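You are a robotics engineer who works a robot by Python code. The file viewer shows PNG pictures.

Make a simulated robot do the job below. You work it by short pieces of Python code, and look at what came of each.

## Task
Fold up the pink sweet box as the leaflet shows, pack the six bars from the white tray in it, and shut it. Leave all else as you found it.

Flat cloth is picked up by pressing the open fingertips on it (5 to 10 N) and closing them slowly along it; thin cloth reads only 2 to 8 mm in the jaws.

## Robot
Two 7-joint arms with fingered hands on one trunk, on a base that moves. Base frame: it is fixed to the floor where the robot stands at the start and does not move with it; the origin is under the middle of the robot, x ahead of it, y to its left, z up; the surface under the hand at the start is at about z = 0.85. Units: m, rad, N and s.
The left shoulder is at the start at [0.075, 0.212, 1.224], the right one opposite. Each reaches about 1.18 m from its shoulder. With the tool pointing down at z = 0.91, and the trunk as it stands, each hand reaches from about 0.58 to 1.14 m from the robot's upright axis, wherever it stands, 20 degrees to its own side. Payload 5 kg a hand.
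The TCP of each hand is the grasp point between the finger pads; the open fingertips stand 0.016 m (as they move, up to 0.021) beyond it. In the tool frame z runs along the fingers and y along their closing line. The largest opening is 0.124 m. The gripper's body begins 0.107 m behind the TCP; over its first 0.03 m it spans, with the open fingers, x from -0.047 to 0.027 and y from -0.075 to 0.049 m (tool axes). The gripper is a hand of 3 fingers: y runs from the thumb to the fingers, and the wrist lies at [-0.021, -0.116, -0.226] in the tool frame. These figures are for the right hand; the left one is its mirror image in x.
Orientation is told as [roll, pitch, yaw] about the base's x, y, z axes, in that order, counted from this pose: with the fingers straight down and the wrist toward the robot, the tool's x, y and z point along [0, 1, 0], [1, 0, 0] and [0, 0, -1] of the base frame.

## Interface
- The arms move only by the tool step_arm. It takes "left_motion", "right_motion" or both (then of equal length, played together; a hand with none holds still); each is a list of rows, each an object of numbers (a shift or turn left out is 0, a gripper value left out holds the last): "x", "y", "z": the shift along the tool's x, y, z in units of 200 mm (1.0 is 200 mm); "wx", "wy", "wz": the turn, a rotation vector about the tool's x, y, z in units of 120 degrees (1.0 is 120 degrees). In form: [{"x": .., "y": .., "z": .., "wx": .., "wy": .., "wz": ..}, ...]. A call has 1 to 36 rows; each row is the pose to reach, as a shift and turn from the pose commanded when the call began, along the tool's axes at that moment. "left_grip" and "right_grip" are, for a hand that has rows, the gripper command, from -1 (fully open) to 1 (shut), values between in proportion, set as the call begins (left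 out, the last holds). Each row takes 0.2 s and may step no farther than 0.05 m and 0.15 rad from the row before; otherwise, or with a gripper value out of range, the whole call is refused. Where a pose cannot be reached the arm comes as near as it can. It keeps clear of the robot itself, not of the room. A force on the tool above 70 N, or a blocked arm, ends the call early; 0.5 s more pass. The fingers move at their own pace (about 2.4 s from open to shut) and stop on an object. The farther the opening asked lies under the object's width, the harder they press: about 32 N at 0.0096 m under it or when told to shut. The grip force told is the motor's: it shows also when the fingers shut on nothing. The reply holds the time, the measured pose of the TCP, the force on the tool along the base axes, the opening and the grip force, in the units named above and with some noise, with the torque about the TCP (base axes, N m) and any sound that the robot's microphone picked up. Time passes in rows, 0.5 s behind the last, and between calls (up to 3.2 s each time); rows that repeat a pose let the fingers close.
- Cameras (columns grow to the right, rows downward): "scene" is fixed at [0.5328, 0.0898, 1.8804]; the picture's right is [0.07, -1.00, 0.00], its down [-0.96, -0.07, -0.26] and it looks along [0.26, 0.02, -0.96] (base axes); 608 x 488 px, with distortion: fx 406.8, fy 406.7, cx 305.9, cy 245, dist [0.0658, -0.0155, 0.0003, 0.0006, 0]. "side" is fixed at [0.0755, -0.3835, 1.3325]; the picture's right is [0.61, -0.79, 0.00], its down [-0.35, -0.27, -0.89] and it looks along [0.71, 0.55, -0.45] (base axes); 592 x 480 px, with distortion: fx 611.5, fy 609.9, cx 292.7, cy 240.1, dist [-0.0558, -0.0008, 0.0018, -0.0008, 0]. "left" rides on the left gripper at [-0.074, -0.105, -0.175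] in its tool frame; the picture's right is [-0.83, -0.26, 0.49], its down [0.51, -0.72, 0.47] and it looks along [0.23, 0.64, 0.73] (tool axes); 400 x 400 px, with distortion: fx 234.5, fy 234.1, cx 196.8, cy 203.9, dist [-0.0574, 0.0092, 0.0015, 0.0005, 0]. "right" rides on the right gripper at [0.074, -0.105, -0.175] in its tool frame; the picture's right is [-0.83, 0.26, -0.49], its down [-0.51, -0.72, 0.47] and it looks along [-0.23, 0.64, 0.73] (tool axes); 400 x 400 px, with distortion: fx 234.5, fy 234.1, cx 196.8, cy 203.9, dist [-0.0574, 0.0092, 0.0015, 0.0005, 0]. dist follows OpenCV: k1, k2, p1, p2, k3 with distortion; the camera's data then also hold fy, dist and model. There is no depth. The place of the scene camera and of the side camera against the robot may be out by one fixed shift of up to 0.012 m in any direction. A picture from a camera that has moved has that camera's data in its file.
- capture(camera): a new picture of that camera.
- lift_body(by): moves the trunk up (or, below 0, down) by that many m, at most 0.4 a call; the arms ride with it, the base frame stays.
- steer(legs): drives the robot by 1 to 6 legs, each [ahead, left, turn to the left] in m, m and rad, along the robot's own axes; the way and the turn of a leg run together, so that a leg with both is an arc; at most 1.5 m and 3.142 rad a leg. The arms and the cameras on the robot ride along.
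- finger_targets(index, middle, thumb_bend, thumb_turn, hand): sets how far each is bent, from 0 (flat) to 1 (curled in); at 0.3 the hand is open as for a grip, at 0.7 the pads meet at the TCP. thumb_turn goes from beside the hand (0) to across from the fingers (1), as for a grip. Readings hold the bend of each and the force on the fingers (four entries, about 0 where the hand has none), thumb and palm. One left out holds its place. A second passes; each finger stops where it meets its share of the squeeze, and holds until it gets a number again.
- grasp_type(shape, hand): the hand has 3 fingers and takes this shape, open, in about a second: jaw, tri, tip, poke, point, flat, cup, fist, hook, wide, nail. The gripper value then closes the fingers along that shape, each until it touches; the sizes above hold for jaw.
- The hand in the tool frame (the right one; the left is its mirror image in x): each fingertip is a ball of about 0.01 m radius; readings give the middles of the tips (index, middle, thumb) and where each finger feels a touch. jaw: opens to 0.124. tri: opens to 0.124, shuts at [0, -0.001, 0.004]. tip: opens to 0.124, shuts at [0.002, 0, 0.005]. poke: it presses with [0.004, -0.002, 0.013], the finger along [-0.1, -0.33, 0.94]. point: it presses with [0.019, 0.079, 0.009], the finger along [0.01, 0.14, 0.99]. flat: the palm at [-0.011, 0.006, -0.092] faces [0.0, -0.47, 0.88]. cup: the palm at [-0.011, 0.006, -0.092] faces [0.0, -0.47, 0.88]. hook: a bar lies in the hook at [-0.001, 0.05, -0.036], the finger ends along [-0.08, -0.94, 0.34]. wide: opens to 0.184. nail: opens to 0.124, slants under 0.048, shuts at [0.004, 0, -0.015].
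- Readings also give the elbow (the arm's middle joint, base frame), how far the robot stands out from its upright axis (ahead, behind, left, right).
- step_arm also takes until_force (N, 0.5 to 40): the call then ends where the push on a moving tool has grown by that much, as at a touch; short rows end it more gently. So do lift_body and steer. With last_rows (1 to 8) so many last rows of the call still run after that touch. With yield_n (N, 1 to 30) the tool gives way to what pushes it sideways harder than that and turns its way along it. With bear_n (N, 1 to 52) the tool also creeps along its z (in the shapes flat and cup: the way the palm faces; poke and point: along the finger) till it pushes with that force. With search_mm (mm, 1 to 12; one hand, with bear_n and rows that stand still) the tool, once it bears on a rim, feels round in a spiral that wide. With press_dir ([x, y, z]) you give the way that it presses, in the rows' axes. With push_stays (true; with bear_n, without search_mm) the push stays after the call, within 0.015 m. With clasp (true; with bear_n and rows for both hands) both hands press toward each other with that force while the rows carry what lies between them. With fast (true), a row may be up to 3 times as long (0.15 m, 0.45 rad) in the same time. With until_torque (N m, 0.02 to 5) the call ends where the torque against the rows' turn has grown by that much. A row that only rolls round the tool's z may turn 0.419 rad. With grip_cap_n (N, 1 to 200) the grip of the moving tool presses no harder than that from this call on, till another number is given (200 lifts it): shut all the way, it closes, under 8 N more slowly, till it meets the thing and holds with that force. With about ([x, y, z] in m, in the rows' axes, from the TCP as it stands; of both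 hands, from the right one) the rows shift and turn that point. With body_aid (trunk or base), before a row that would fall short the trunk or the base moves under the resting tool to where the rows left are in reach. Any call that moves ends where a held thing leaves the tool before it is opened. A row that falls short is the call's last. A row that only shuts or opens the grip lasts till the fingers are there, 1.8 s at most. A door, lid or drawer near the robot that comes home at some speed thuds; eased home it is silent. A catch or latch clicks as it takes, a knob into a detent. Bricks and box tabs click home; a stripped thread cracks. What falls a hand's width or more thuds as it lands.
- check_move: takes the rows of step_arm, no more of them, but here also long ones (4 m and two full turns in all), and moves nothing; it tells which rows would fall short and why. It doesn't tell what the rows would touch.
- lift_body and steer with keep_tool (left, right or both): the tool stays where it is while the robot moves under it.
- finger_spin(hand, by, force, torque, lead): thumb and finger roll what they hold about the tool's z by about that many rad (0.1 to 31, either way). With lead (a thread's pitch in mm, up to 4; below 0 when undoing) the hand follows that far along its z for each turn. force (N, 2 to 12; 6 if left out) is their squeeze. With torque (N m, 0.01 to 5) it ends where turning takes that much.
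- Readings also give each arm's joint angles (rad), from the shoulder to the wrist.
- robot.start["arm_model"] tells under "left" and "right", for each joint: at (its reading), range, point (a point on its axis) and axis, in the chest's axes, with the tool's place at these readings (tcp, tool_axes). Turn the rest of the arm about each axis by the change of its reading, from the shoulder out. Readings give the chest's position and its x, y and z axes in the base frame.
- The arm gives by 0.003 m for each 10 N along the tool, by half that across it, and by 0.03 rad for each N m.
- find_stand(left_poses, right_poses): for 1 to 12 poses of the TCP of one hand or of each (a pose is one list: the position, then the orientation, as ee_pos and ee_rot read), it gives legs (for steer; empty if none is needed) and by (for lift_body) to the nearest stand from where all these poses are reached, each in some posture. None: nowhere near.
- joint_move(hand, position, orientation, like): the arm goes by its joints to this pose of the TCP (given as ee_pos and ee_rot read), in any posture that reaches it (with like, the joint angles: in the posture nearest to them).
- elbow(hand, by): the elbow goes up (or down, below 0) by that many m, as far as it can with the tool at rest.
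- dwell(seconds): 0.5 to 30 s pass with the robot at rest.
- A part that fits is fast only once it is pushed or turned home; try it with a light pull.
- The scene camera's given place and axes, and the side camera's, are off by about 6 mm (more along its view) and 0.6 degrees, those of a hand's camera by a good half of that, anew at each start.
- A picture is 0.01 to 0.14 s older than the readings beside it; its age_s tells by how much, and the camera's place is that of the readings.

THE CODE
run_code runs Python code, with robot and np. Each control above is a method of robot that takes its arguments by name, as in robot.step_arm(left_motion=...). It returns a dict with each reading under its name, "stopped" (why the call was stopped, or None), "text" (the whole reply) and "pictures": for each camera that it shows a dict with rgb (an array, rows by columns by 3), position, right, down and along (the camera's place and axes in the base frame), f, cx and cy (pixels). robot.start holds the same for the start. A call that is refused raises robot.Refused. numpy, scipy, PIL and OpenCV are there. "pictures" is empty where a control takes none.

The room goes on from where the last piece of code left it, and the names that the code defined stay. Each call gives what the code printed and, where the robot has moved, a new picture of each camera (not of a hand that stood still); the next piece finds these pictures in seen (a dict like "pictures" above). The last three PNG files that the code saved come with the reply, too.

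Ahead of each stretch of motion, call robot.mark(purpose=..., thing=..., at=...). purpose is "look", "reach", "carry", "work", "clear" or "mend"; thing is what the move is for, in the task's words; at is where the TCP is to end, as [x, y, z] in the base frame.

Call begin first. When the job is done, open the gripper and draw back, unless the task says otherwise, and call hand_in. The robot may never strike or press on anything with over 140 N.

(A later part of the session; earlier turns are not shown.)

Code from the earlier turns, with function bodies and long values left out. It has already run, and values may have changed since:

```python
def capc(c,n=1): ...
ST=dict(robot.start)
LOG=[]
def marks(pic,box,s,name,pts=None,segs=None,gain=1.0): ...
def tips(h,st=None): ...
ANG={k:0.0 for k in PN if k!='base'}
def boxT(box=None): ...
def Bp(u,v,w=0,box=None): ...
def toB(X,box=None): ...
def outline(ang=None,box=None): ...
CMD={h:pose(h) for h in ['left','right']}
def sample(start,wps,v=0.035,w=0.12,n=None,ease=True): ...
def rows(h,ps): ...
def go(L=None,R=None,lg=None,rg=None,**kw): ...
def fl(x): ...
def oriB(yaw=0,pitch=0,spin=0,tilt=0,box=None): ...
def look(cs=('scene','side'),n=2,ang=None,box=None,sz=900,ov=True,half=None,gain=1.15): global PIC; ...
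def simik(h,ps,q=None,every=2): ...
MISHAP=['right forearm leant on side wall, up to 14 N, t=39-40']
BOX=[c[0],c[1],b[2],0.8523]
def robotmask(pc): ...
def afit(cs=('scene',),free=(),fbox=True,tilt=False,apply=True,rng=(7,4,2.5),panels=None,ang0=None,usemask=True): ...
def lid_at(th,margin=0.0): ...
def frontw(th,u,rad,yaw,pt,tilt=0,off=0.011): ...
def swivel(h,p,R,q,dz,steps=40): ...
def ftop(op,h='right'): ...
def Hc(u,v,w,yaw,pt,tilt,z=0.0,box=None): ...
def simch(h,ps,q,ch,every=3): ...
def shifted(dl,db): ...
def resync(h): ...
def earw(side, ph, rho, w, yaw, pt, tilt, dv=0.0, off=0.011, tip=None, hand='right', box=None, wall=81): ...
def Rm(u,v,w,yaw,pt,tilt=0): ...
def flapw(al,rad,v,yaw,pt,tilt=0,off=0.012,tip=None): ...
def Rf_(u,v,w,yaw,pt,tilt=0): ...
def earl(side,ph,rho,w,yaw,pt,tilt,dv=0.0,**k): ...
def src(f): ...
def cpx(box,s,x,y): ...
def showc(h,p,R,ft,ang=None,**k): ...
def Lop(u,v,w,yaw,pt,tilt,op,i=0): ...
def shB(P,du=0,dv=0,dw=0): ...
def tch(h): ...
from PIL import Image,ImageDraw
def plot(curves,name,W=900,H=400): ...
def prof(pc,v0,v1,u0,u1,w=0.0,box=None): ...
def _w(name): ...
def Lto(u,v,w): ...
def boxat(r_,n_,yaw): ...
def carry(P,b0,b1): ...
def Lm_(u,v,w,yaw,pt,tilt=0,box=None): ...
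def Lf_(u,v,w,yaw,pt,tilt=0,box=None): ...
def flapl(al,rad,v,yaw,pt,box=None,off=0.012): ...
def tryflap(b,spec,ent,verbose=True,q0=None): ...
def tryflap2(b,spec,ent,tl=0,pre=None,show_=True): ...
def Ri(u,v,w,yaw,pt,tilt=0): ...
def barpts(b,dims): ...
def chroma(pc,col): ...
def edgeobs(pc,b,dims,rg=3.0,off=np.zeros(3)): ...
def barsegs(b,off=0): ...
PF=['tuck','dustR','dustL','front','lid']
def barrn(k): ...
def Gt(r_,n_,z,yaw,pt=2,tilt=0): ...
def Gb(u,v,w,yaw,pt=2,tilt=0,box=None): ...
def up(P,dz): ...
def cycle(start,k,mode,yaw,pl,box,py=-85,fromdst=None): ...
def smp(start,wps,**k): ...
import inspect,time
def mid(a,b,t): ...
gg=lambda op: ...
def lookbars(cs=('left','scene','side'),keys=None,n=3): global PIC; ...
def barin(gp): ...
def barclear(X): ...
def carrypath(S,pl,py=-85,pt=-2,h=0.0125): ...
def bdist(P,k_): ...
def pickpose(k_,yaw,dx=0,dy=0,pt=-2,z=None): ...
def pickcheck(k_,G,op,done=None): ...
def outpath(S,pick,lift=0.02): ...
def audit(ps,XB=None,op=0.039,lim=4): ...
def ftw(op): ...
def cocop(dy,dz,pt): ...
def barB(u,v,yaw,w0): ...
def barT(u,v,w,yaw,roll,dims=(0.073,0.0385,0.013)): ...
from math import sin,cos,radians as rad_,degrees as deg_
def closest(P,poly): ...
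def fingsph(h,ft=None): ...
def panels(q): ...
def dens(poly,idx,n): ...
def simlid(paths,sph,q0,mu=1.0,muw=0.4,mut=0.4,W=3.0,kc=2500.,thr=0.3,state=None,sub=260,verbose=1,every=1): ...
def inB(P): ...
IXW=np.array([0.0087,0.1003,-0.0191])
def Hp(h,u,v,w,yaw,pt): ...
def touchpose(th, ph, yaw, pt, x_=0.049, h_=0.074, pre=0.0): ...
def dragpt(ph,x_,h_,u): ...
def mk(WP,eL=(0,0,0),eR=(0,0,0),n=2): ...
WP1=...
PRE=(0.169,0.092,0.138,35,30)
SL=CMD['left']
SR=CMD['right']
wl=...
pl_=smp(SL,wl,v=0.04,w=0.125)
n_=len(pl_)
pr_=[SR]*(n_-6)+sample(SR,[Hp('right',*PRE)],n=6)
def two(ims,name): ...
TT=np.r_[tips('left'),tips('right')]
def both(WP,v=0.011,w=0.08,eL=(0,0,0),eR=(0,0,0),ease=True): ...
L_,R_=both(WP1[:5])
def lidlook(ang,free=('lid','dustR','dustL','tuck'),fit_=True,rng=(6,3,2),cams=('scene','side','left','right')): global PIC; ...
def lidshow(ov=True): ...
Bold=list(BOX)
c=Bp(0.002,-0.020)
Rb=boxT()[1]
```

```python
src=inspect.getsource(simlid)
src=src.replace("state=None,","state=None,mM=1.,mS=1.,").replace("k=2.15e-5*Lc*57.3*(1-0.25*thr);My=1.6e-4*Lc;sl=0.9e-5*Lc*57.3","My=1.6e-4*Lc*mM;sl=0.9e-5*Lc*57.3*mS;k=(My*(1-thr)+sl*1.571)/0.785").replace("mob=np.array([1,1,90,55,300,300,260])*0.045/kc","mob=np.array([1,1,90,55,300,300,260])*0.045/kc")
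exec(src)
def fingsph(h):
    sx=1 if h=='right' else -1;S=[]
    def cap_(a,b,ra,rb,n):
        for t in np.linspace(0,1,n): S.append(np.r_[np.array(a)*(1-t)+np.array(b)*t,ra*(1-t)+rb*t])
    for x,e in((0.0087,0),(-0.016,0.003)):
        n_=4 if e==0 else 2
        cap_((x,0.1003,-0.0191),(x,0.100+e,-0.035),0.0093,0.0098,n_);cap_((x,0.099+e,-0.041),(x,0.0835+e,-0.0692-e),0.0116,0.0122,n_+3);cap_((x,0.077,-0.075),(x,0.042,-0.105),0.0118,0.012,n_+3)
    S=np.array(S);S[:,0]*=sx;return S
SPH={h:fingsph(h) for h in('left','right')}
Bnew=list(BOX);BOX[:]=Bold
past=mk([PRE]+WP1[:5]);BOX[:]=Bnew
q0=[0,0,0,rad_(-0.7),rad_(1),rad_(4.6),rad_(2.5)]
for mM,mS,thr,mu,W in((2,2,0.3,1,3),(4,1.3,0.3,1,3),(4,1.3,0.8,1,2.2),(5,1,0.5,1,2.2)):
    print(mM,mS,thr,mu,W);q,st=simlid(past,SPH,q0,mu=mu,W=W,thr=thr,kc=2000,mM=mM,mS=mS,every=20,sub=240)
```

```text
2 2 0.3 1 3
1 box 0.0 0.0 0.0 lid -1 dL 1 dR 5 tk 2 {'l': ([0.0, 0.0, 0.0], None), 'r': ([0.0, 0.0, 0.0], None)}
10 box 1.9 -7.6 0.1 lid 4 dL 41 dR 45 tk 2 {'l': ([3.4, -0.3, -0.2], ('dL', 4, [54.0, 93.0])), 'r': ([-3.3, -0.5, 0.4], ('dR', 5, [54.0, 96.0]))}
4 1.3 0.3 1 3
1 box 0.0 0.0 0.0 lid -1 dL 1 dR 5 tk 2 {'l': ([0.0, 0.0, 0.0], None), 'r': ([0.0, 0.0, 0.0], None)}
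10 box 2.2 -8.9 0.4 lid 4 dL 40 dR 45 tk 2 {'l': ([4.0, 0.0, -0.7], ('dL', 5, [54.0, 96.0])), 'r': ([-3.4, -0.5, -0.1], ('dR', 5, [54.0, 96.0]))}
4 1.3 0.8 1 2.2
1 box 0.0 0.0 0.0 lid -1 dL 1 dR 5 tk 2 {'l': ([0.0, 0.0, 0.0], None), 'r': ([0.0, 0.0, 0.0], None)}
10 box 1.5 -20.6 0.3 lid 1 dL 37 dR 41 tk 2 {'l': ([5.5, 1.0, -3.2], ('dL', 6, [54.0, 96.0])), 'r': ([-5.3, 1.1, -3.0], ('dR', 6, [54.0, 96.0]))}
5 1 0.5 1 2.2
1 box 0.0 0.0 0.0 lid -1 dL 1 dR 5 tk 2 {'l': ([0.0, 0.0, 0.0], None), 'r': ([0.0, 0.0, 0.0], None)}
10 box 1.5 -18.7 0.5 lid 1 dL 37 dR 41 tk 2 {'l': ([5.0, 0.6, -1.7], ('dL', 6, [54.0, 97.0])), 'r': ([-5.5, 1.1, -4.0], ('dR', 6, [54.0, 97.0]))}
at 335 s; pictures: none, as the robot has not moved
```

```python
def Hp(h,u,v,w,yaw,pt,tl=0):
    s=1 if h=='right' else -1;R=oriB(s*yaw,pt,0,s*tl);return (Bp(s*u,v,w)-R@(IXW*[s,1,1]),R)
def tipc(h): s=1 if h=='right' else -1;return toB(CMD[h][0]+CMD[h][1]@(IXW*[s,1,1]))*[s,1,1]
print(tipc('left'),tipc('right'))
def mk2(WP,n=2,e={'left':(0,0,0),'right':(0,0,0)}):
    out={}
    for h in('left','right'):
        s=1 if h=='right' else -1;o=IXW*[s,1,1];P=[CMD[h]]+[Hp(h,a[0]+e[h][0],a[1]+e[h][1],a[2]+e[h][2],*a[3:]) for a in WP];ps=[inB(CMD[h])]
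        for a,b in zip(P[:-1],P[1:]):
            for t in np.arange(n)/n:
                R=mid(a,b,t);ps.append(inB(((a[0]+a[1]@o)*(1-t)+(b[0]+b[1]@o)*t-R@o,R)))
        out[h]=ps+[inB(P[-1])]
    return out
def st0(q,mM,mS,thr,loaded=(1,1,1,0)):
    Lc=np.array([218,126,126,202.]);My=1.6e-4*Lc*mM;sl=0.9e-5*Lc*57.3*mS;k=(My*(1-thr)+sl*1.571)/0.785;a=np.array(q[3:])
    M=np.minimum(My*(1-thr)+sl*a,k*a)*np.array(loaded)
    return {'pl':a-M/k,'br':{},'tb':np.zeros((4,2)),'fr':My*thr*np.array(loaded)}
WP3=[(0.139,0.0465,0.1355,22,30,2),(0.129,0.039,0.135,15,30,5),(0.119,0.0345,0.1345,10,30,8),(0.1115,0.033,0.134,8,30,10)]
WP4=[dragpt(ph,0.034,0.0725,0.1115)+(8,pt,tl) for ph,pt,tl in((12,28,10),(22,25,10),(32,22,10),(42,19,10),(51,16,10))]
print(np.round(WP4,4))
rel=[tuple(np.array(WP4[-1])+[d,0,e,0,0,0]) for d,e in((0.005,0.001),(0.012,0.004),(0.03,0.01))]
qn=[0,0,0]+list(np.radians([2.2,33,38,0]))
for mM,mS,thr,mu,W in((4,1.3,0.7,1,2.5),(2.5,2,0.8,0.7,2.5),(4,1,0.3,1.2,2.5)):
    print(mM,mS,thr,mu,W);q,st=simlid(mk2(WP3+WP4+rel),SPH,qn,mu=mu,W=W,thr=thr,kc=1900,mM=mM,mS=mS,every=2,sub=240,state=st0(qn,mM,mS,thr))
```

```text
[0.149  0.0589 0.135 ] [0.1459 0.0542 0.135 ]
[[ 0.1115  0.0214  0.1268  8.     28.     10.    ]
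 [ 0.1115  0.011   0.1175  8.     25.     10.    ]
 [ 0.1115  0.0024  0.1065  8.     22.     10.    ]
 [ 0.1115 -0.0041  0.0941  8.     19.     10.    ]
 [ 0.1115 -0.008   0.0822  8.     16.     10.    ]]
4 1.3 0.7 1 2.5
1 box -0.6 -1.3 -0.1 lid 1 dL 36 dR 41 tk 0 {'l': ([4.3, 0.0, -0.8], ('dL', 6, [54.0, 97.0])), 'r': ([-4.1, 0.1, -0.9], ('dR', 6, [54.0, 97.0]))}
3 box -0.6 -1.6 -0.0 lid 1 dL 54 dR 53 tk 0 {'l': ([3.4, -0.3, 0.4], ('dL', 6, [54.0, 97.0])), 'r': ([-3.5, -0.3, 0.1], ('dR', 6, [54.0, 97.0]))}
5 box -0.6 -2.2 0.0 lid 2 dL 68 dR 67 tk 0 {'l': ([3.5, -0.4, 0.3], ('dL', 6, [54.0, 97.0])), 'r': ([-3.4, -0.4, -0.0], ('dR', 6, [54.0, 97.0]))}
7 box -0.1 -2.8 0.1 lid 2 dL 78 dR 78 tk 0 {'l': ([6.2, -0.6, -0.0], ('dL', 0, [32.0, 73.0])), 'r': ([-5.7, -0.3, -0.3], ('dR', 0, [32.0, 73.0]))}
9 box -0.2 -2.7 0.1 lid 2 dL 92 dR 91 tk 0 {'l': ([7.0, -0.2, -0.8], ('dL', 0, [31.0, 72.0])), 'r': ([-6.8, -0.1, -1.1], ('dR', 0, [32.0, 72.0]))}
11 box -0.2 -2.7 0.1 lid 12 dL 92 dR 91 tk 0 {'l': ([6.9, -0.3, -1.4], ('dL', 0, [31.0, 72.0])), 'r': ([-6.8, -0.1, -1.6], ('dR', 0, [32.0, 72.0]))}
13 box -0.2 -2.6 0.1 lid 22 dL 92 dR 91 tk 0 {'l': ([6.9, -0.0, -1.8], ('dL', 0, [31.0, 72.0])), 'r': ([-6.8, 0.2, -1.8], ('dR', 0, [31.0, 72.0]))}
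15 box -0.2 -2.4 0.1 lid 33 dL 92 dR 91 tk 0 {'l': ([6.9, 0.2, -1.9], ('dL', 0, [31.0, 71.0])), 'r': ([-6.8, 0.4, -1.8], ('dR', 0, [31.0, 72.0]))}
17 box -0.2 -2.3 0.1 lid 43 dL 92 dR 91 tk 0 {'l': ([6.9, 0.4, -2.0], ('dL', 0, [31.0, 71.0])), 'r': ([-6.8, 0.6, -1.7], ('dR', 0, [31.0, 72.0]))}
19 box -0.2 -2.3 0.1 lid 52 dL 92 dR 91 tk 0 {'l': ([6.9, 0.5, -2.1], ('dL', 0, [31.0, 71.0])), 'r': ([-6.9, 0.6, -1.6], ('dR', 0, [31.0, 72.0]))}
21 box -0.1 -2.5 0.1 lid 52 dL 87 dR 87 tk 0 {'l': ([1.7, 0.2, -1.7], ('dL', 0, [31.0, 72.0])), 'r': ([-1.4, 0.3, -1.2], ('dR', 0, [31.0, 72.0]))}
23 box -0.2 -2.6 0.1 lid 50 dL 87 dR 87 tk 0 {'l': ([0.0, 0.0, 0.0], ('dL', 0, [32.0, 71.0])), 'r': ([0.0, 0.0, 0.0], ('dR', 0, [32.0, 72.0]))}
25 box -0.2 -2.6 0.1 lid 50 dL 87 dR 87 tk 0 {'l': ([0.0, 0.0, 0.0], ('dL', 0, [32.0, 71.0])), 'r': ([0.0, 0.0, 0.0], ('dR', 0, [32.0, 72.0]))}
2.5 2 0.8 0.7 2.5
1 box -0.8 -1.8 0.1 lid 2 dL 35 dR 40 tk 0 {'l': ([3.5, -0.4, -0.2], ('dL', 7, [54.0, 100.0])), 'r': ([-3.8, -0.2, -0.2], ('dR', 6, [54.0, 97.0]))}
3 box -0.5 -3.4 0.3 lid 2 dL 53 dR 52 tk 0 {'l': ([3.7, -0.3, 0.5], ('dL', 7, [54.0, 100.0])), 'r': ([-3.7, -0.3, 0.2], ('dR', 6, [54.0, 97.0]))}
5 box -0.5 -3.8 0.3 lid 2 dL 67 dR 66 tk 0 {'l': ([3.9, -0.3, 0.3], ('dL', 7, [54.0, 100.0])), 'r': ([-3.9, -0.4, 0.1], ('dR', 6, [54.0, 97.0]))}
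7 box 0.0 -4.3 0.5 lid 2 dL 78 dR 78 tk 0 {'l': ([6.1, -0.6, 0.0], ('dL', 4, [41.0, 91.0])), 'r': ([-5.4, -0.1, -0.1], ('dR', 4, [43.0, 91.0]))}
9 box 0.1 -4.2 0.5 lid 2 dL 90 dR 89 tk 0 {'l': ([8.8, -0.2, -0.9], ('dL', 0, [29.0, 72.0])), 'r': ([-8.2, 0.1, -1.1], ('dR', 0, [31.0, 72.0]))}
11 box 0.1 -4.1 0.5 lid 12 dL 90 dR 90 tk 0 {'l': ([8.7, 0.0, -2.0], ('dL', 0, [29.0, 72.0])), 'r': ([-8.2, 0.3, -1.4], ('dR', 0, [31.0, 72.0]))}
13 box 0.1 -3.9 0.5 lid 23 dL 90 dR 90 tk 0 {'l': ([8.6, 0.5, -2.8], ('dL', 0, [28.0, 71.0])), 'r': ([-8.3, 0.7, -1.5], ('dR', 0, [30.0, 72.0]))}
15 box 0.0 -3.7 0.5 lid 33 dL 90 dR 90 tk 0 {'l': ([8.6, 0.9, -3.3], ('dL', 0, [28.0, 71.0])), 'r': ([-8.4, 1.1, -1.3], ('dR', 0, [30.0, 72.0]))}
17 box 0.0 -3.5 0.6 lid 44 dL 90 dR 90 tk 0 {'l': ([8.5, 1.2, -3.7], ('dL', 0, [28.0, 70.0])), 'r': ([-8.5, 1.3, -0.9], ('dR', 0, [30.0, 72.0]))}
19 box -0.0 -3.4 0.6 lid 53 dL 90 dR 90 tk 0 {'l': ([8.5, 1.2, -3.9], ('dL', 0, [28.0, 70.0])), 'r': ([-8.5, 1.3, -0.5], ('dR', 0, [30.0, 72.0]))}
21 box -0.1 -3.7 0.6 lid 53 dL 87 dR 87 tk 0 {'l': ([1.8, 0.4, -1.3], ('dL', 0, [29.0, 70.0])), 'r': ([-1.9, 0.9, -0.6], ('dR', 0, [30.0, 72.0]))}
23 box -0.0 -4.0 0.6 lid 52 dL 86 dR 86 tk 0 {'l': ([0.0, 0.0, 0.0], ('dL', 0, [29.0, 70.0])), 'r': ([0.0, 0.0, 0.0], ('dR', 0, [31.0, 72.0]))}
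25 box -0.0 -4.0 0.6 lid 52 dL 86 dR 86 tk 0 {'l': ([0.0, 0.0, 0.0], ('dL', 0, [29.0, 70.0])), 'r': ([0.0, 0.0, 0.0], ('dR', 0, [31.0, 72.0]))}
4 1 0.3 1.2 2.5
1 box -0.6 -1.0 -0.1 lid 2 dL 36 dR 41 tk 0 {'l': ([4.1, 0.2, -0.6], ('dL', 6, [54.0, 97.0])), 'r': ([-4.0, 0.3, -0.7], ('dR', 6, [54.0, 97.0]))}
3 box -0.6 -1.3 -0.0 lid 1 dL 54 dR 53 tk 0 {'l': ([3.1, -0.2, 0.7], ('dL', 6, [54.0, 97.0])), 'r': ([-3.1, -0.2, 0.4], ('dR', 6, [54.0, 97.0]))}
5 box -0.6 -1.9 0.0 lid 2 dL 68 dR 67 tk 0 {'l': ([3.1, -0.3, 0.6], ('dL', 6, [54.0, 97.0])), 'r': ([-3.0, -0.3, 0.3], ('dR', 6, [54.0, 97.0]))}
7 box -0.1 -2.6 0.1 lid 2 dL 79 dR 79 tk 0 {'l': ([5.5, -0.4, 0.3], ('dL', 0, [32.0, 73.0])), 'r': ([-5.3, -0.3, 0.0], ('dR', 0, [32.0, 73.0]))}
9 box -0.1 -2.4 0.1 lid 2 dL 92 dR 92 tk 0 {'l': ([6.0, -0.1, -0.3], ('dL', 0, [31.0, 72.0])), 'r': ([-5.9, 0.0, -0.6], ('dR', 0, [31.0, 72.0]))}
11 box -0.1 -2.5 0.1 lid 12 dL 92 dR 92 tk 0 {'l': ([6.0, -0.2, -0.9], ('dL', 0, [31.0, 72.0])), 'r': ([-5.9, -0.1, -1.1], ('dR', 0, [31.0, 72.0]))}
13 box -0.2 -2.4 0.1 lid 22 dL 92 dR 92 tk 0 {'l': ([6.0, -0.1, -1.5], ('dL', 0, [31.0, 72.0])), 'r': ([-5.9, 0.1, -1.5], ('dR', 0, [31.0, 72.0]))}
15 box -0.2 -2.3 0.1 lid 33 dL 92 dR 92 tk 0 {'l': ([6.0, 0.2, -1.8], ('dL', 0, [31.0, 72.0])), 'r': ([-5.9, 0.3, -1.5], ('dR', 0, [31.0, 72.0]))}
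17 box -0.2 -2.2 0.1 lid 43 dL 92 dR 92 tk 0 {'l': ([6.0, 0.3, -1.9], ('dL', 0, [31.0, 71.0])), 'r': ([-5.9, 0.4, -1.4], ('dR', 0, [31.0, 72.0]))}
19 box -0.2 -2.2 0.1 lid 52 dL 92 dR 92 tk 0 {'l': ([6.0, 0.4, -1.9], ('dL', 0, [30.0, 71.0])), 'r': ([-6.0, 0.5, -1.3], ('dR', 0, [31.0, 72.0]))}
21 box -0.1 -2.3 0.1 lid 52 dL 87 dR 87 tk 0 {'l': ([1.8, 0.1, -1.4], ('dL', 0, [31.0, 72.0])), 'r': ([-1.6, 0.2, -0.8], ('dR', 0, [31.0, 72.0]))}
23 box -0.2 -2.4 0.1 lid 51 dL 86 dR 86 tk 0 {'l': ([0.0, 0.0, 0.0], ('dL', 0, [31.0, 72.0])), 'r': ([0.0, 0.0, 0.0], ('dR', 0, [31.0, 72.0]))}
25 box -0.2 -2.4 0.1 lid 51 dL 86 dR 86 tk 0 {'l': ([0.0, 0.0, 0.0], ('dL', 0, [31.0, 72.0])), 'r': ([0.0, 0.0, 0.0], ('dR', 0, [31.0, 72.0]))}
at 335 s; pictures: none, as the robot has not moved
```

```python
def both(WP,v=0.011,w=0.08,eL=(0,0,0),eR=(0,0,0),ease=True):
    f=lambda h,e:[Hp(h,a[0]+e[0],a[1]+e[1],a[2]+e[2],*a[3:]) for a in WP]
    out={}
    for h,e in(('left',eL),('right',eR)):
        o=IXW*[1 if h=='right' else -1,1,1];tp=lambda P:(P[0]+P[1]@o,P[1])
        ps=sample(tp(CMD[h]),[tp(P) for P in f(h,e)],v=v,w=w,n=len(out['left']) if out else None,ease=ease)
        out[h]=[(p-R@o,R) for p,R in ps]
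    return out['left'],out['right']
L_,R_=both(WP3,eL=(0.0005,0.002,0),eR=(-0.0005,0.001,0));print(len(L_))
simik('left',L_,every=9);simik('right',R_,every=9)
txt=robot.check_move(left_motion=rows('left',L_),right_motion=rows('right',R_))['text'];print(txt[:200])
if txt.startswith('every'):
    r=go(L_,R_);print(tch('left'),tch('right'))
    lidlook(dict(lid=2,dustL=88,dustR=88))
```

```text
7
0 [ 0.74  0.73 -1.13  2.16 -0.26 -1.08  1.21] 0.0 el -0.75 0.19 1.04 {}
6 [ 0.64  0.44 -1.11  2.1  -0.51 -1.42  1.38] 0.0001 el -0.63 0.19 0.96 {}
0 [ 0.33  0.71 -0.05  1.72  1.45 -0.8  -0.77] 0.0 el 0.27 0.06 1.00 {}
6 [ 0.17  0.56  0.01  1.97  0.92 -0.73 -0.16] 0.0002 el 0.22 0.00 0.95 {}
every row is in reach
left fingertips at the last pose, as now bent (base frame): [[0.66, 0.107, 0.988], [0.662, 0.133, 0.983], [0.482, 0.111, 0.885]]
right fingertips at the last pose, as now bent (b
t 337.0 stopped: None
  * left_touch: [[-0.0147, 0.101, -0.0183], -, -]
  * right_touch: [[0.0146, 0.1007, -0.0171], -, -]
  * left joints allow a turn about the tool's z of: [2.269, -1.745]
  * right joints allow a turn about the tool's z of: [1.396, -3.491]
  left tipsB [[-114, 36, 136], [-137, 40, 132], [-127, -141, 34]] F [0.5, 2.0, 0.5] ff [2.7, 0.1, 0.0, 0.0, 0.0, 0.1] op 0.1838 err [0.1 0.2 1.7] elbow rnz -0.63 0.18 0.96
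  right tipsB [[117, 36, 135], [138, 41, 131], [127, -140, 33]] F [-1.4, -2.5, -0.2] ff [2.5, 0.0, 0.1, 0.1, 0.0, 0.1] op 0.1831 err [ 1.2 -2.   1.6] elbow rnz 0.21 0.01 0.95
[[-107.3, 35.5, 136.4], None, None] [[108.1, 35.6, 135.3], None, None]
box r -0.0957 n 0.6263 yaw 13.5 [0.8523] {'lid': -0.5, 'dustR': 86.5, 'dustL': 89.7, 'tuck': 4.0} n 378 med res 0.46 {'sc.tuck': 31, 'sc.dustR': 11, 'sc.dustL': 3, 'sc.lid': 21, 'si.tuck': 40, 'si.dustR': 7, 'si.dustL': 20, 'si.lid': 9, 'le.tuck': 28, 'le.dustR': 21, 'le.dustL': 17, 'le.lid': 7, 'ri.tuck': 28, 'ri.dustR': 14, 'ri.dustL': 13, 'ri.lid': 4}
at 337 s; pictures: scene, right, left, side, a.png, b.png, c.png
```

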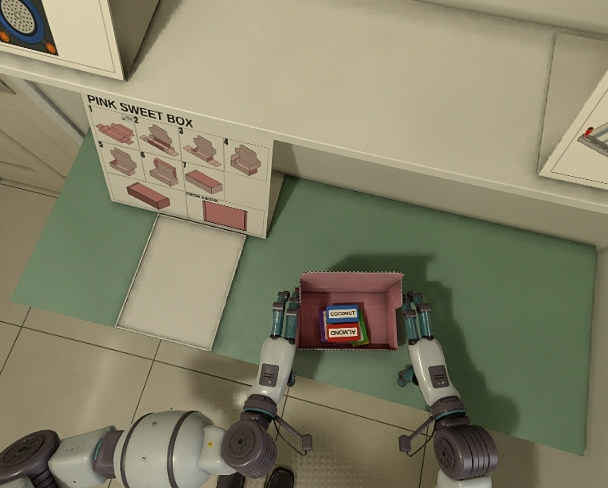

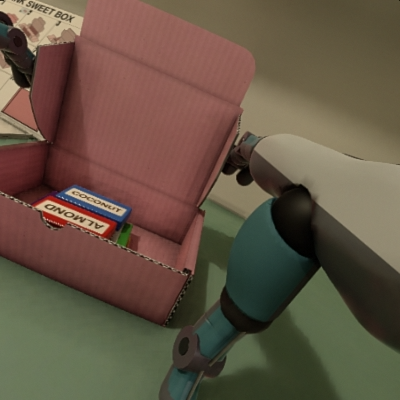

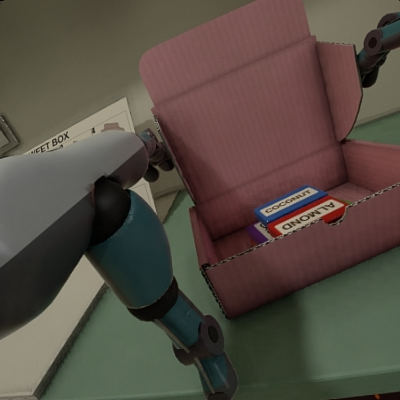

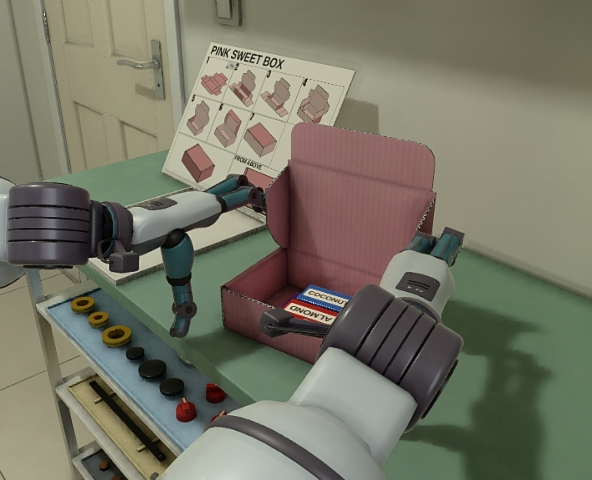

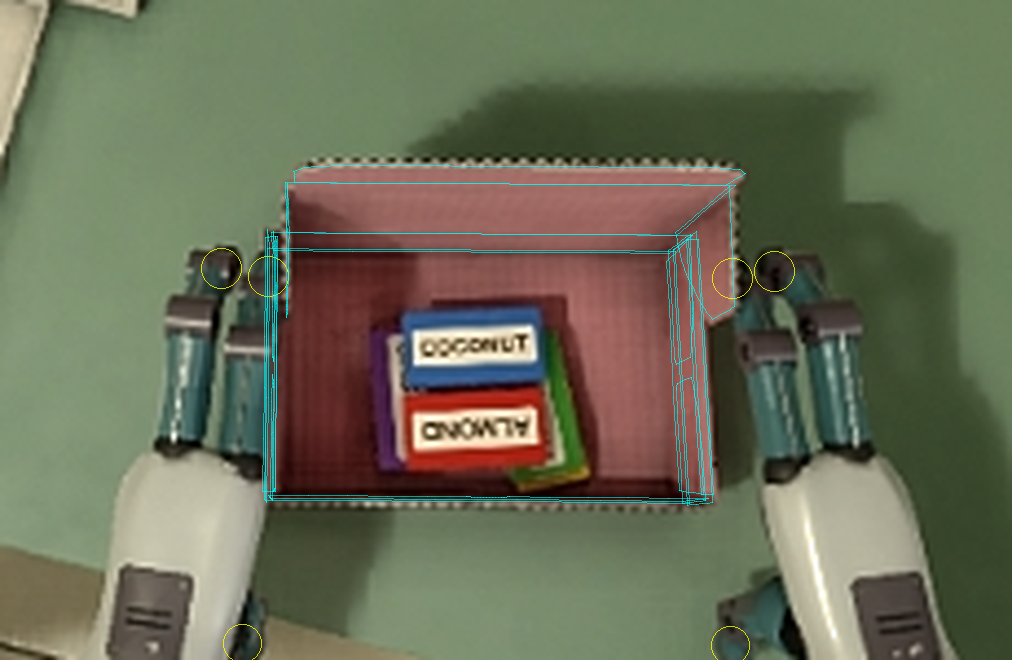

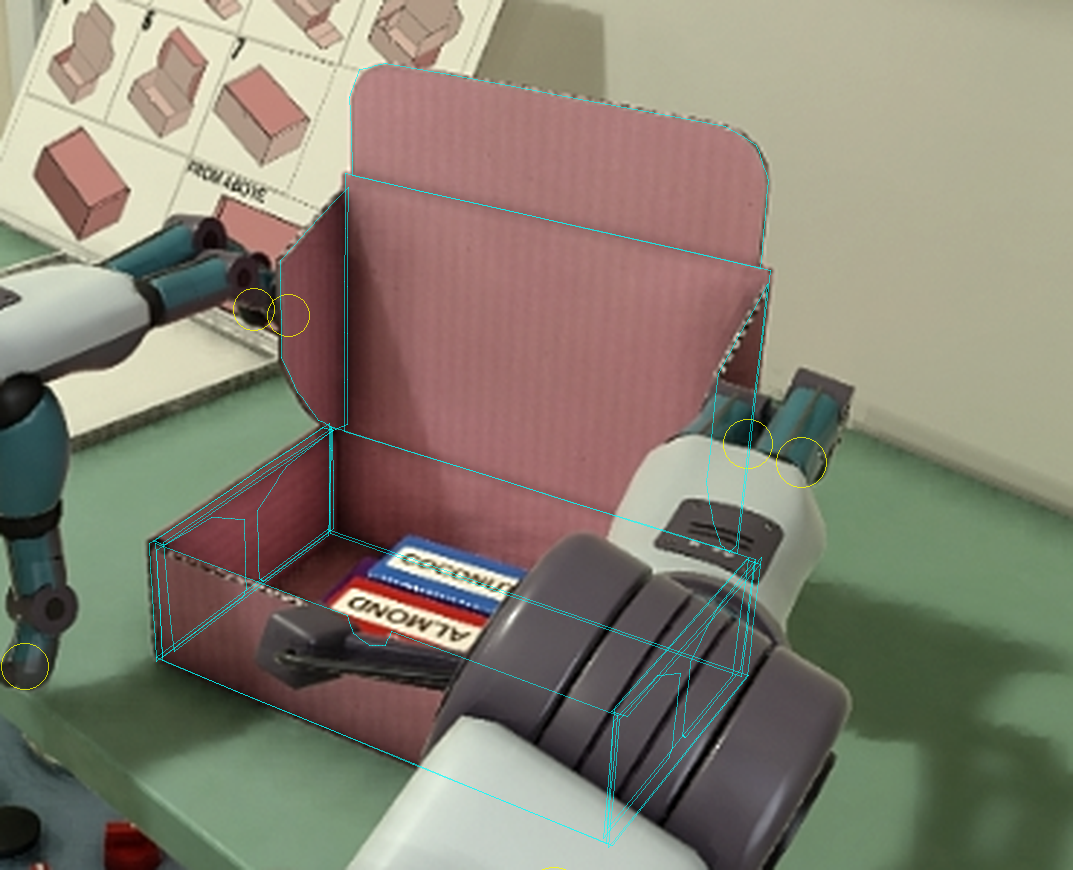

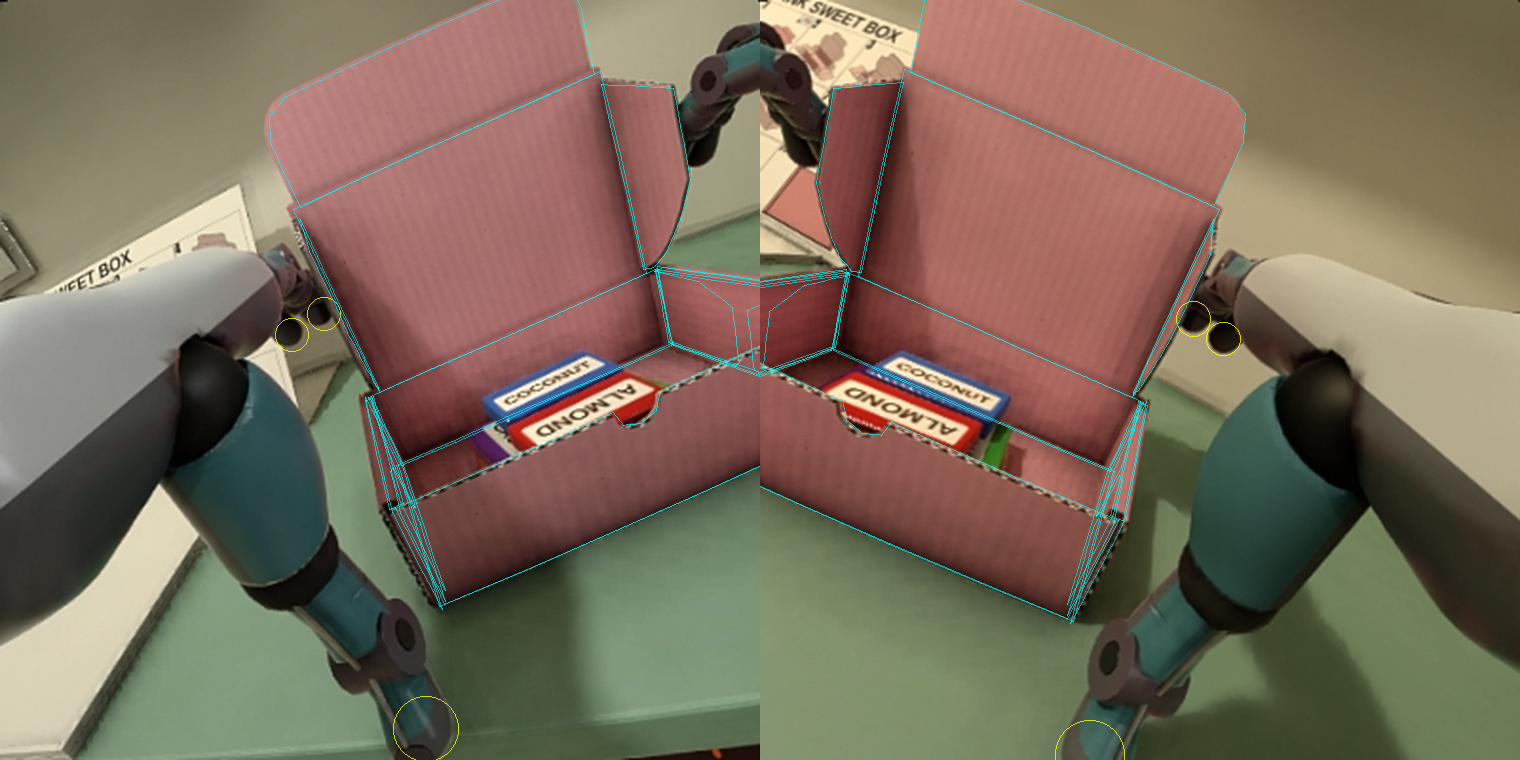

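```python
print([(j['range']) for j in robot.start['arm_model']['left']['joints']] if 'joints' in robot.start['arm_model']['left'] else robot.start['arm_model']['left'])
FLT=np.array([-0.009,0.128,-0.026])
def Lf(u,v,w,yaw,pt,tl=0): R=oriB(yaw,pt,0,tl);return (Bp(u,v,w)-R@FLT,R)
def thoff(op): return np.array([0,-(op/2+0.0112),0.003])
def Rt(u,v,w,yaw,pt,op=0.065,tl=0): R=oriB(yaw,pt,0,tl);return (Bp(u,v,w)-R@thoff(op),R)
Dl=[Hp('left',*a) for a in WP4];Dr=[Hp('right',*a) for a in WP4]
print('drag');ql=simik('left',Dl,every=4);qr=simik('right',Dr,every=4)
for yaw,pt in((-30,40),(-30,50),(-45,50),(-15,50)):
    print('support',yaw,pt);q_=simik('left',smp(Dl[-1],[Lf(-0.12,-0.1,0.125,yaw,pt),Lf(-0.005,-0.028,0.135,yaw,pt)]),q=ql,every=5)
print('backstop');simik('left',smp(Lf(-0.005,-0.028,0.135,-30,50),[Lf(-0.12,-0.1,0.125,-35,45),Lf(-0.14,0.06,0.125,-50,20),Lf(-0.03,0.085,0.05,-60,5)]),q=q_,every=4)
for yaw in(10,25):
    print('thumb',yaw);simik('right',smp(Dr[-1],[Rt(0.12,-0.12,0.19,yaw,14),Rt(0,-0.065,0.195,yaw,12),Rt(0,-0.09,0.14,yaw,14),Rt(0,-0.076,0.08,yaw,20),Rt(0,-0.125,0.06,yaw,10)]),q=qr,every=4)
```

```text
{'at': [1.14354, 0.52953, -0.05131, 2.03383, 0.57299, -1.94517, 0.2892], 'range': [[-1.15192, 2.96706], [-0.40143, 2.56563], [-2.56563, 2.56563], [0.03491, 2.51327], [-2.86234, 2.86234], [-2.00713, 2.00713], [-3.00197, 3.00197]], 'point': [[0.02, 0.1279, 0.0], [0.02, 0.2117, 0.0], [0.1327, 0.2842, -0.0513], [0.4115, 0.4518, -0.1388], [0.4494, 0.4298, 0.0002], [0.4616, 0.3501, 0.2895], [0.5116, 0.3501, 0.2665]], 'axis': [[0.0, -1.0, 0.0], [0.4144, 0.0, 0.9101], [-0.7855, -0.5051, 0.3576], [0.4378, -0.8619, -0.2557], [-0.0405, 0.2653, -0.9633], [-0.119, -0.9585, -0.2589], [-0.9086, 0.0, 0.4177]], 'slides': [False, False, False, False, False, False, False], 'tcp':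 [0.6705, 0.3288, 0.1459], 'tool_axes': [[-0.0001, 1.0, -0.0002], [0.8804, 0.0002, 0.4742], [0.4742, -0.0001, -0.8804]]}
drag
0 [ 0.64  0.44 -1.11  2.12 -0.48 -1.45  1.38] 0.0 el -0.63 0.18 0.95 {}
4 [ 0.61  0.44 -1.08  2.16 -0.28 -1.51  1.32] 0.0 el -0.63 0.17 0.95 {}
0 [ 0.15  0.56  0.03  1.99  0.92 -0.77 -0.15] 0.0 el 0.22 -0.00 0.95 {}
4 [ 0.14  0.64  0.01  2.01  0.91 -0.95 -0.08] 0.0 el 0.25 -0.01 0.97 {}
support -30 40
0 [ 0.59  0.48 -1.11  2.19 -0.33 -1.47  1.33] 0.0 el -0.65 0.16 0.95 {}
5 [ 0.51  0.7  -1.32  2.24 -0.85 -1.11  1.41] 0.0 el -0.74 0.11 0.99 {}
10 [ 0.66  0.46 -1.28  2.03 -0.69 -1.1   1.31] 0.0 el -0.64 0.19 0.96 {}
support -30 50
0 [ 0.59  0.47 -1.11  2.18 -0.34 -1.47  1.33] 0.0 el -0.65 0.16 0.95 {}
5 [ 0.48  0.66 -1.31  2.15 -1.02 -1.1   1.55] 0.0 el -0.72 0.10 0.97 {}
10 [ 0.61  0.47 -1.3   1.94 -1.   -1.02  1.52] 0.0 el -0.64 0.16 0.95 {}
11 [ 0.63  0.44 -1.3   1.91 -0.98 -1.01  1.51] 0.0 el -0.63 0.17 0.95 {}
support -45 50
0 [ 0.59  0.48 -1.11  2.18 -0.32 -1.45  1.33] 0.0 el -0.65 0.16 0.95 {}
5 [ 0.49  0.75 -1.23  2.18 -0.85 -0.87  1.54] 0.0 el -0.76 0.10 1.00 {}
10 [ 0.58  0.65 -1.23  2.   -1.02 -0.66  1.62] 0.0 el -0.72 0.14 0.99 {}
12 [ 0.64  0.56 -1.23  1.92 -0.95 -0.65  1.57] 0.0 el -0.68 0.17 0.98 {}
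support -15 50
0 [ 0.59  0.45 -1.12  2.17 -0.37 -1.49  1.34] 0.0 el -0.64 0.16 0.95 {}
5 [ 0.49  0.51 -1.39  2.06 -1.16 -1.39  1.53] 0.0 el -0.66 0.11 0.94 {}
10 [ 0.62  0.29 -1.33  1.84 -1.04 -1.33  1.48] 0.0 el -0.56 0.18 0.93 {}
backstop
0 [ 0.66  0.5  -1.38  1.96 -0.97 -1.07  1.55] 0.0 el -0.65 0.18 0.97 {}
4 [ 0.6   0.76 -1.42  2.19 -0.96 -1.02  1.58] 0.0 el -0.76 0.13 1.02 {}
8 [ 1.08  0.97 -1.48  2.16 -0.05 -0.67  1.22] 0.0001 el -0.83 0.22 1.16 {}
12 [ 1.51  0.71 -1.81  1.84  0.7  -0.58  0.77] 0.0 el -0.74 0.35 1.24 {}
13 [ 1.53  0.67 -1.83  1.79  0.76 -0.58  0.73] 0.0 el -0.73 0.37 1.25 {}
thumb 10
0 [ 0.16  0.65  0.02  2.05  0.9  -0.99 -0.04] 0.0 el 0.26 0.00 0.98 {}
4 [ 0.39  0.74 -0.02  2.2   0.86 -1.26  0.11] 0.0 el 0.29 0.08 1.01 {}
8 [ 0.61  0.58 -0.3   2.19  0.63 -1.42  0.25] 0.0 el 0.22 0.18 1.00 {}
12 [ 0.38  0.57 -0.31  2.17  0.48 -1.1   0.21] 0.0 el 0.21 0.09 0.96 {}
15 [ 0.34  0.6  -0.33  2.2   0.5  -1.21  0.23] 0.0002 el 0.23 0.07 0.96 {}
thumb 25
0 [ 0.16  0.66  0.01  2.04  0.93 -0.98 -0.07] 0.0 el 0.26 0.00 0.98 {}
4 [ 0.41  0.81 -0.05  2.13  1.1  -1.2  -0.11] 0.0 el 0.31 0.09 1.04 {}
8 [ 0.64  0.65 -0.32  2.14  0.89 -1.32  0.03] 0.0 el 0.25 0.18 1.02 {}
12 [ 0.42  0.63 -0.31  2.11  0.81 -1.03 -0.08] 0.0 el 0.24 0.10 0.98 {}
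15 [ 0.38  0.66 -0.34  2.15  0.76 -1.14 -0.03] 0.0 el 0.25 0.08 0.98 {}
at 337 s; pictures: none, as the robot has not moved
```

```python
print(tipc('left'),tipc('right'))
uL,uR=tipc('left')[0]-0.001,tipc('right')[0]-0.0022
WP4=[dragpt(ph,0.0350,0.0712,0.0)+(8,pt,tl) for ph,pt,tl in((2,30,10),(12,28,10),(22,25,10),(32,22,10),(42,19,10),(53,16,10))]
L_,R_=both(WP4,eL=(uL,0,0),eR=(uR,0,0),v=0.0105);print(len(L_))
robot.mark(purpose='work',thing='lid of the box',at=fl(L_[-1][0]))
r=go(L_,R_);print(tch('left'),tch('right'))
Rb=boxT()[1];print(np.array(ST['left_force'])@Rb,np.array(ST['right_force'])@Rb)
lidlook(dict(lid=50,dustL=90,dustR=90,tuck=2),fit_=False)
```

```text
[0.1122 0.0338 0.134 ] [0.1108 0.0327 0.134 ]
9
t 339.2 stopped: None
  * left joints allow a turn about the tool's z of: [1.92, -1.571]
  * right joints allow a turn about the tool's z of: [2.094, -3.316]
  left tipsB [[-110, -8, 80], [-135, -3, 75], [-138, -202, 22]] F [-0.5, 0.0, -0.1] ff [0.0, 0.1, 0.0, 0.0, 0.0, 0.0] op 0.1838 err [0.1 0.1 1.3] elbow rnz -0.63 0.17 0.95
  right tipsB [[110, -6, 78], [134, -1, 74], [136, -200, 21]] F [-0.7, 0.2, 0.4] ff [0.0, 0.0, 0.0, 0.0, 0.0, 0.1] op 0.1829 err [ 1.8 -1.3  0.2] elbow rnz 0.25 -0.00 0.97
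[[-105.5, -8.2, 79.9], None, None] [[104.1, -6.6, 77.6], None, None]
[-0.0377 -0.4986 -0.1   ] [-0.2522 -0.6829  0.4   ]
at 339 s; pictures: scene, right, left, side, a.png, b.png, c.png
```

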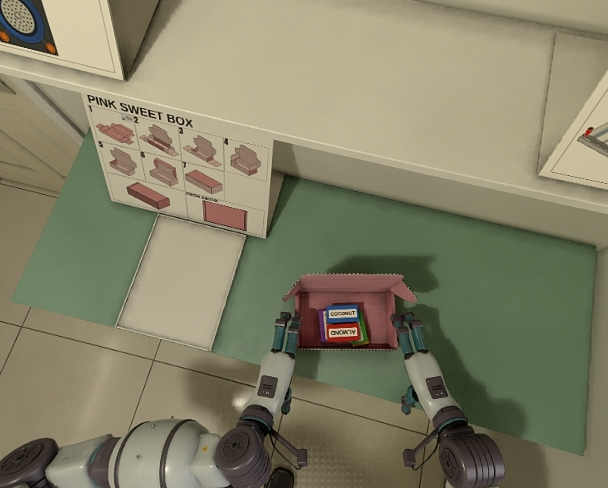

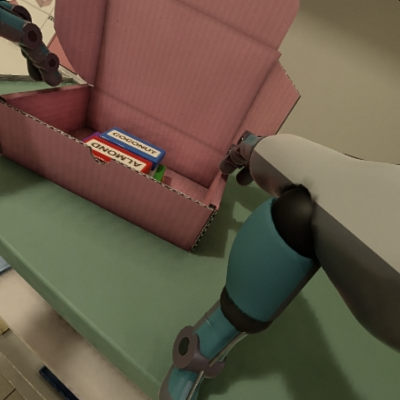

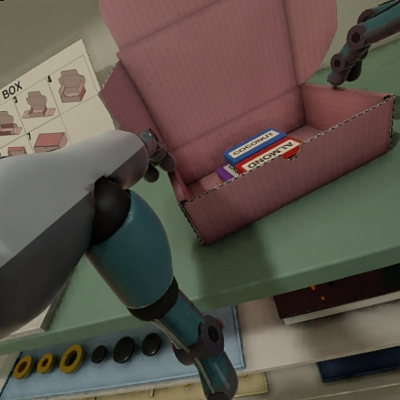

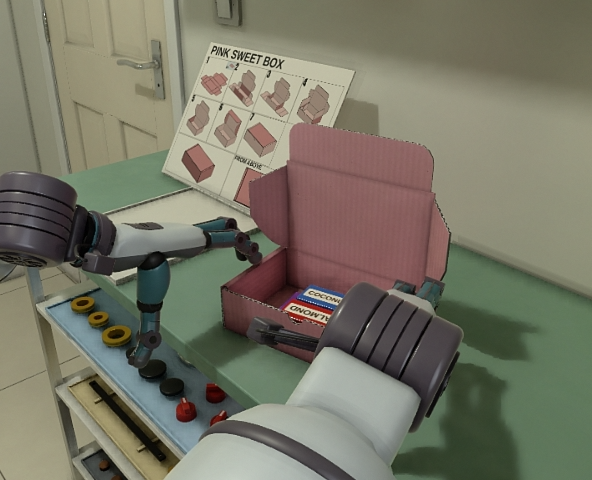

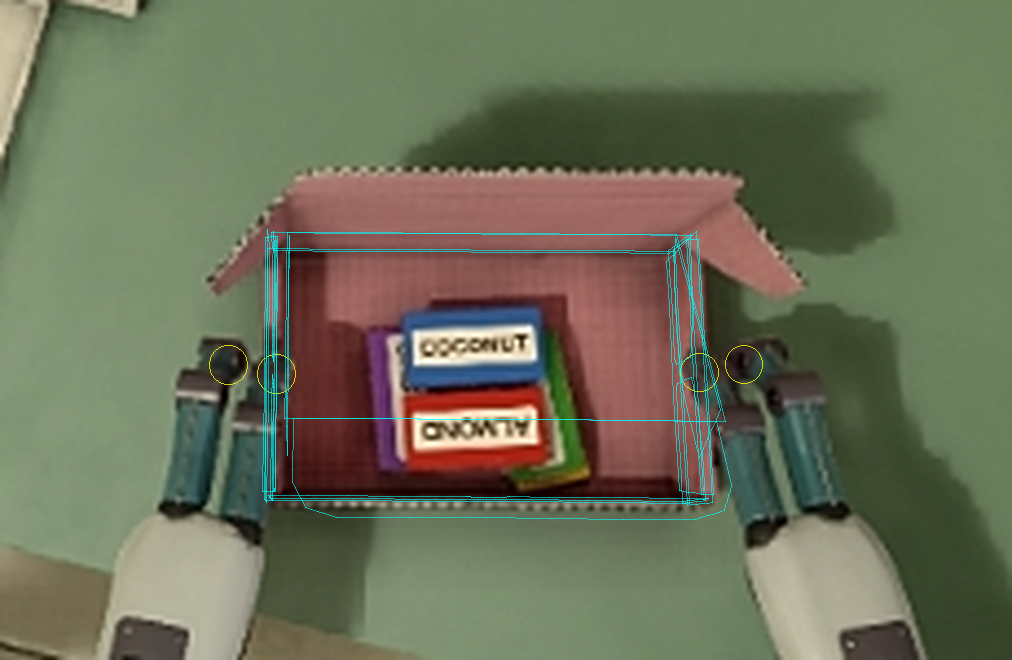

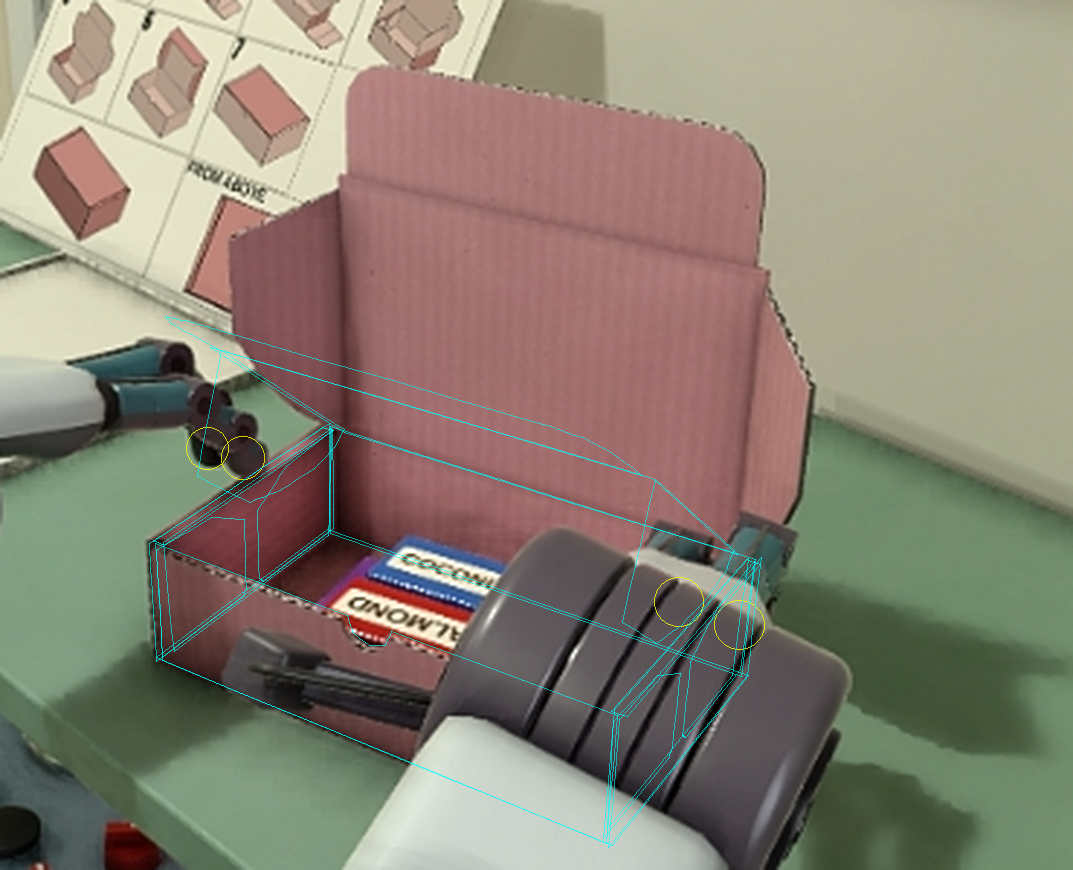

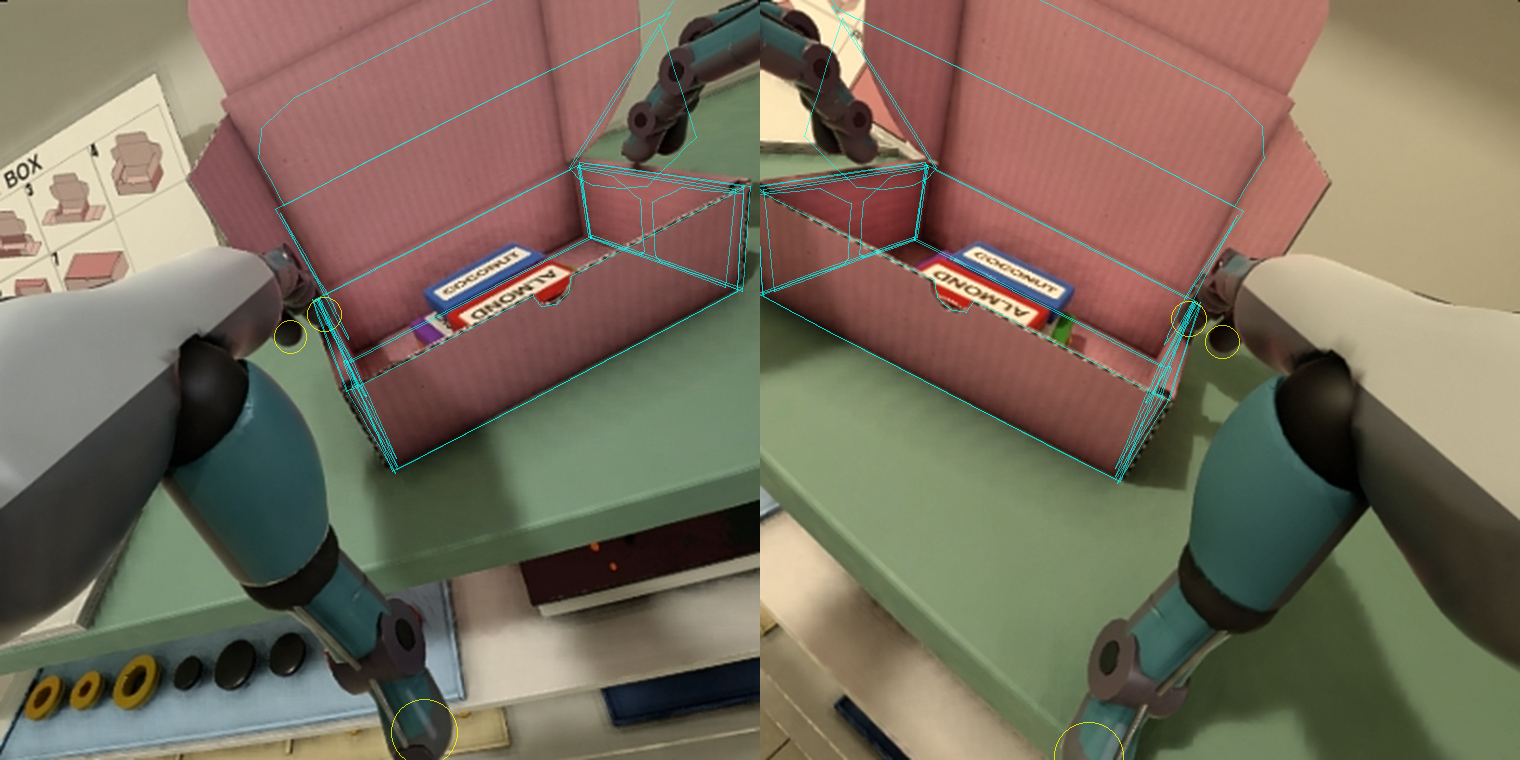

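```python
MISHAP.append('first try at drawing the lid down by its side flaps: fingers slid off, flaps sprang back')
for h in('left','right'): ST[h+'_touch']=[None]*3
ANG.update(lid=1.5,dustL=45,dustR=45,tuck=1)
afit(('scene','side','left','right'),free=('lid','dustR','dustL','tuck'),rng=(6,3,2),panels=PF,usemask=False)
lidshow()
for s in LOG[-6:]:
    print(s['clock'],s['left_fingertips'][0],s['right_fingertips'][0],s['left_finger forces'][0],s['right_finger forces'][0],s['left_force'],s['right_force'],s['left_wrist_torque'],s['right_wrist_torque'])
```

```text
box r -0.0960 n 0.6275 yaw 13.7 [0.8523] {'lid': 1.9, 'dustR': 46.3, 'dustL': 47.7, 'tuck': -0.1} n 315 med res 0.44 {'sc.tuck': 29, 'sc.dustR': 17, 'sc.dustL': 17, 'sc.lid': 5, 'si.tuck': 40, 'si.dustR': 14, 'si.dustL': 15, 'si.lid': 3, 'le.tuck': 5, 'le.dustR': 11, 'le.dustL': 13, 'le.lid': 1, 'ri.tuck': 6, 'ri.dustR': 14, 'ri.dustL': 6, 'ri.lid': 2}
327.0 [-0.0088, 0.044, 0.0047] [0.0087, 0.1003, -0.0191] 8.4 0.0 [1.2, 0.2, 2.7] [0.2, -0.3, -0.5] [0.05, -0.03, -0.05] [-0.01, 0.01, 0.01]
329.4 [-0.0082, 0.0527, 0.0052] [0.0087, 0.1003, -0.0191] 0.0 0.0 [-0.1, -0.9, 0.0] [0.2, 0.3, -0.6] [0.01, 0.02, 0.04] [0.02, 0.01, 0.02]
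332.6 [-0.0086, 0.1012, -0.0184] [0.0087, 0.1003, -0.0191] 0.0 0.0 [-0.1, -0.2, -0.5] [-0.4, 0.1, 0.5] [0.0, -0.01, 0.01] [-0.01, 0.0, 0.0]
334.9 [-0.0108, 0.1026, -0.0184] [0.0099, 0.1004, -0.0183] 4.5 3.6 [-0.8, 5.0, 1.9] [0.3, -3.8, 1.4] [-0.5, -0.14, 0.22] [0.4, -0.04, -0.17]
337.0 [-0.0084, 0.1009, -0.019] [0.0063, 0.1011, -0.0188] 2.7 2.5 [0.5, 2.0, 0.5] [-1.4, -2.5, -0.2] [-0.18, 0.0, 0.21] [0.19, -0.08, -0.23]
339.2 [-0.01, 0.1006, -0.0192] [0.0092, 0.1011, -0.0188] 0.0 0.0 [-0.5, 0.0, -0.1] [-0.7, 0.2, 0.4] [-0.02, 0.0, -0.01] [0.02, 0.02, 0.0]
at 339 s; pictures: a.png, b.png, c.png
```

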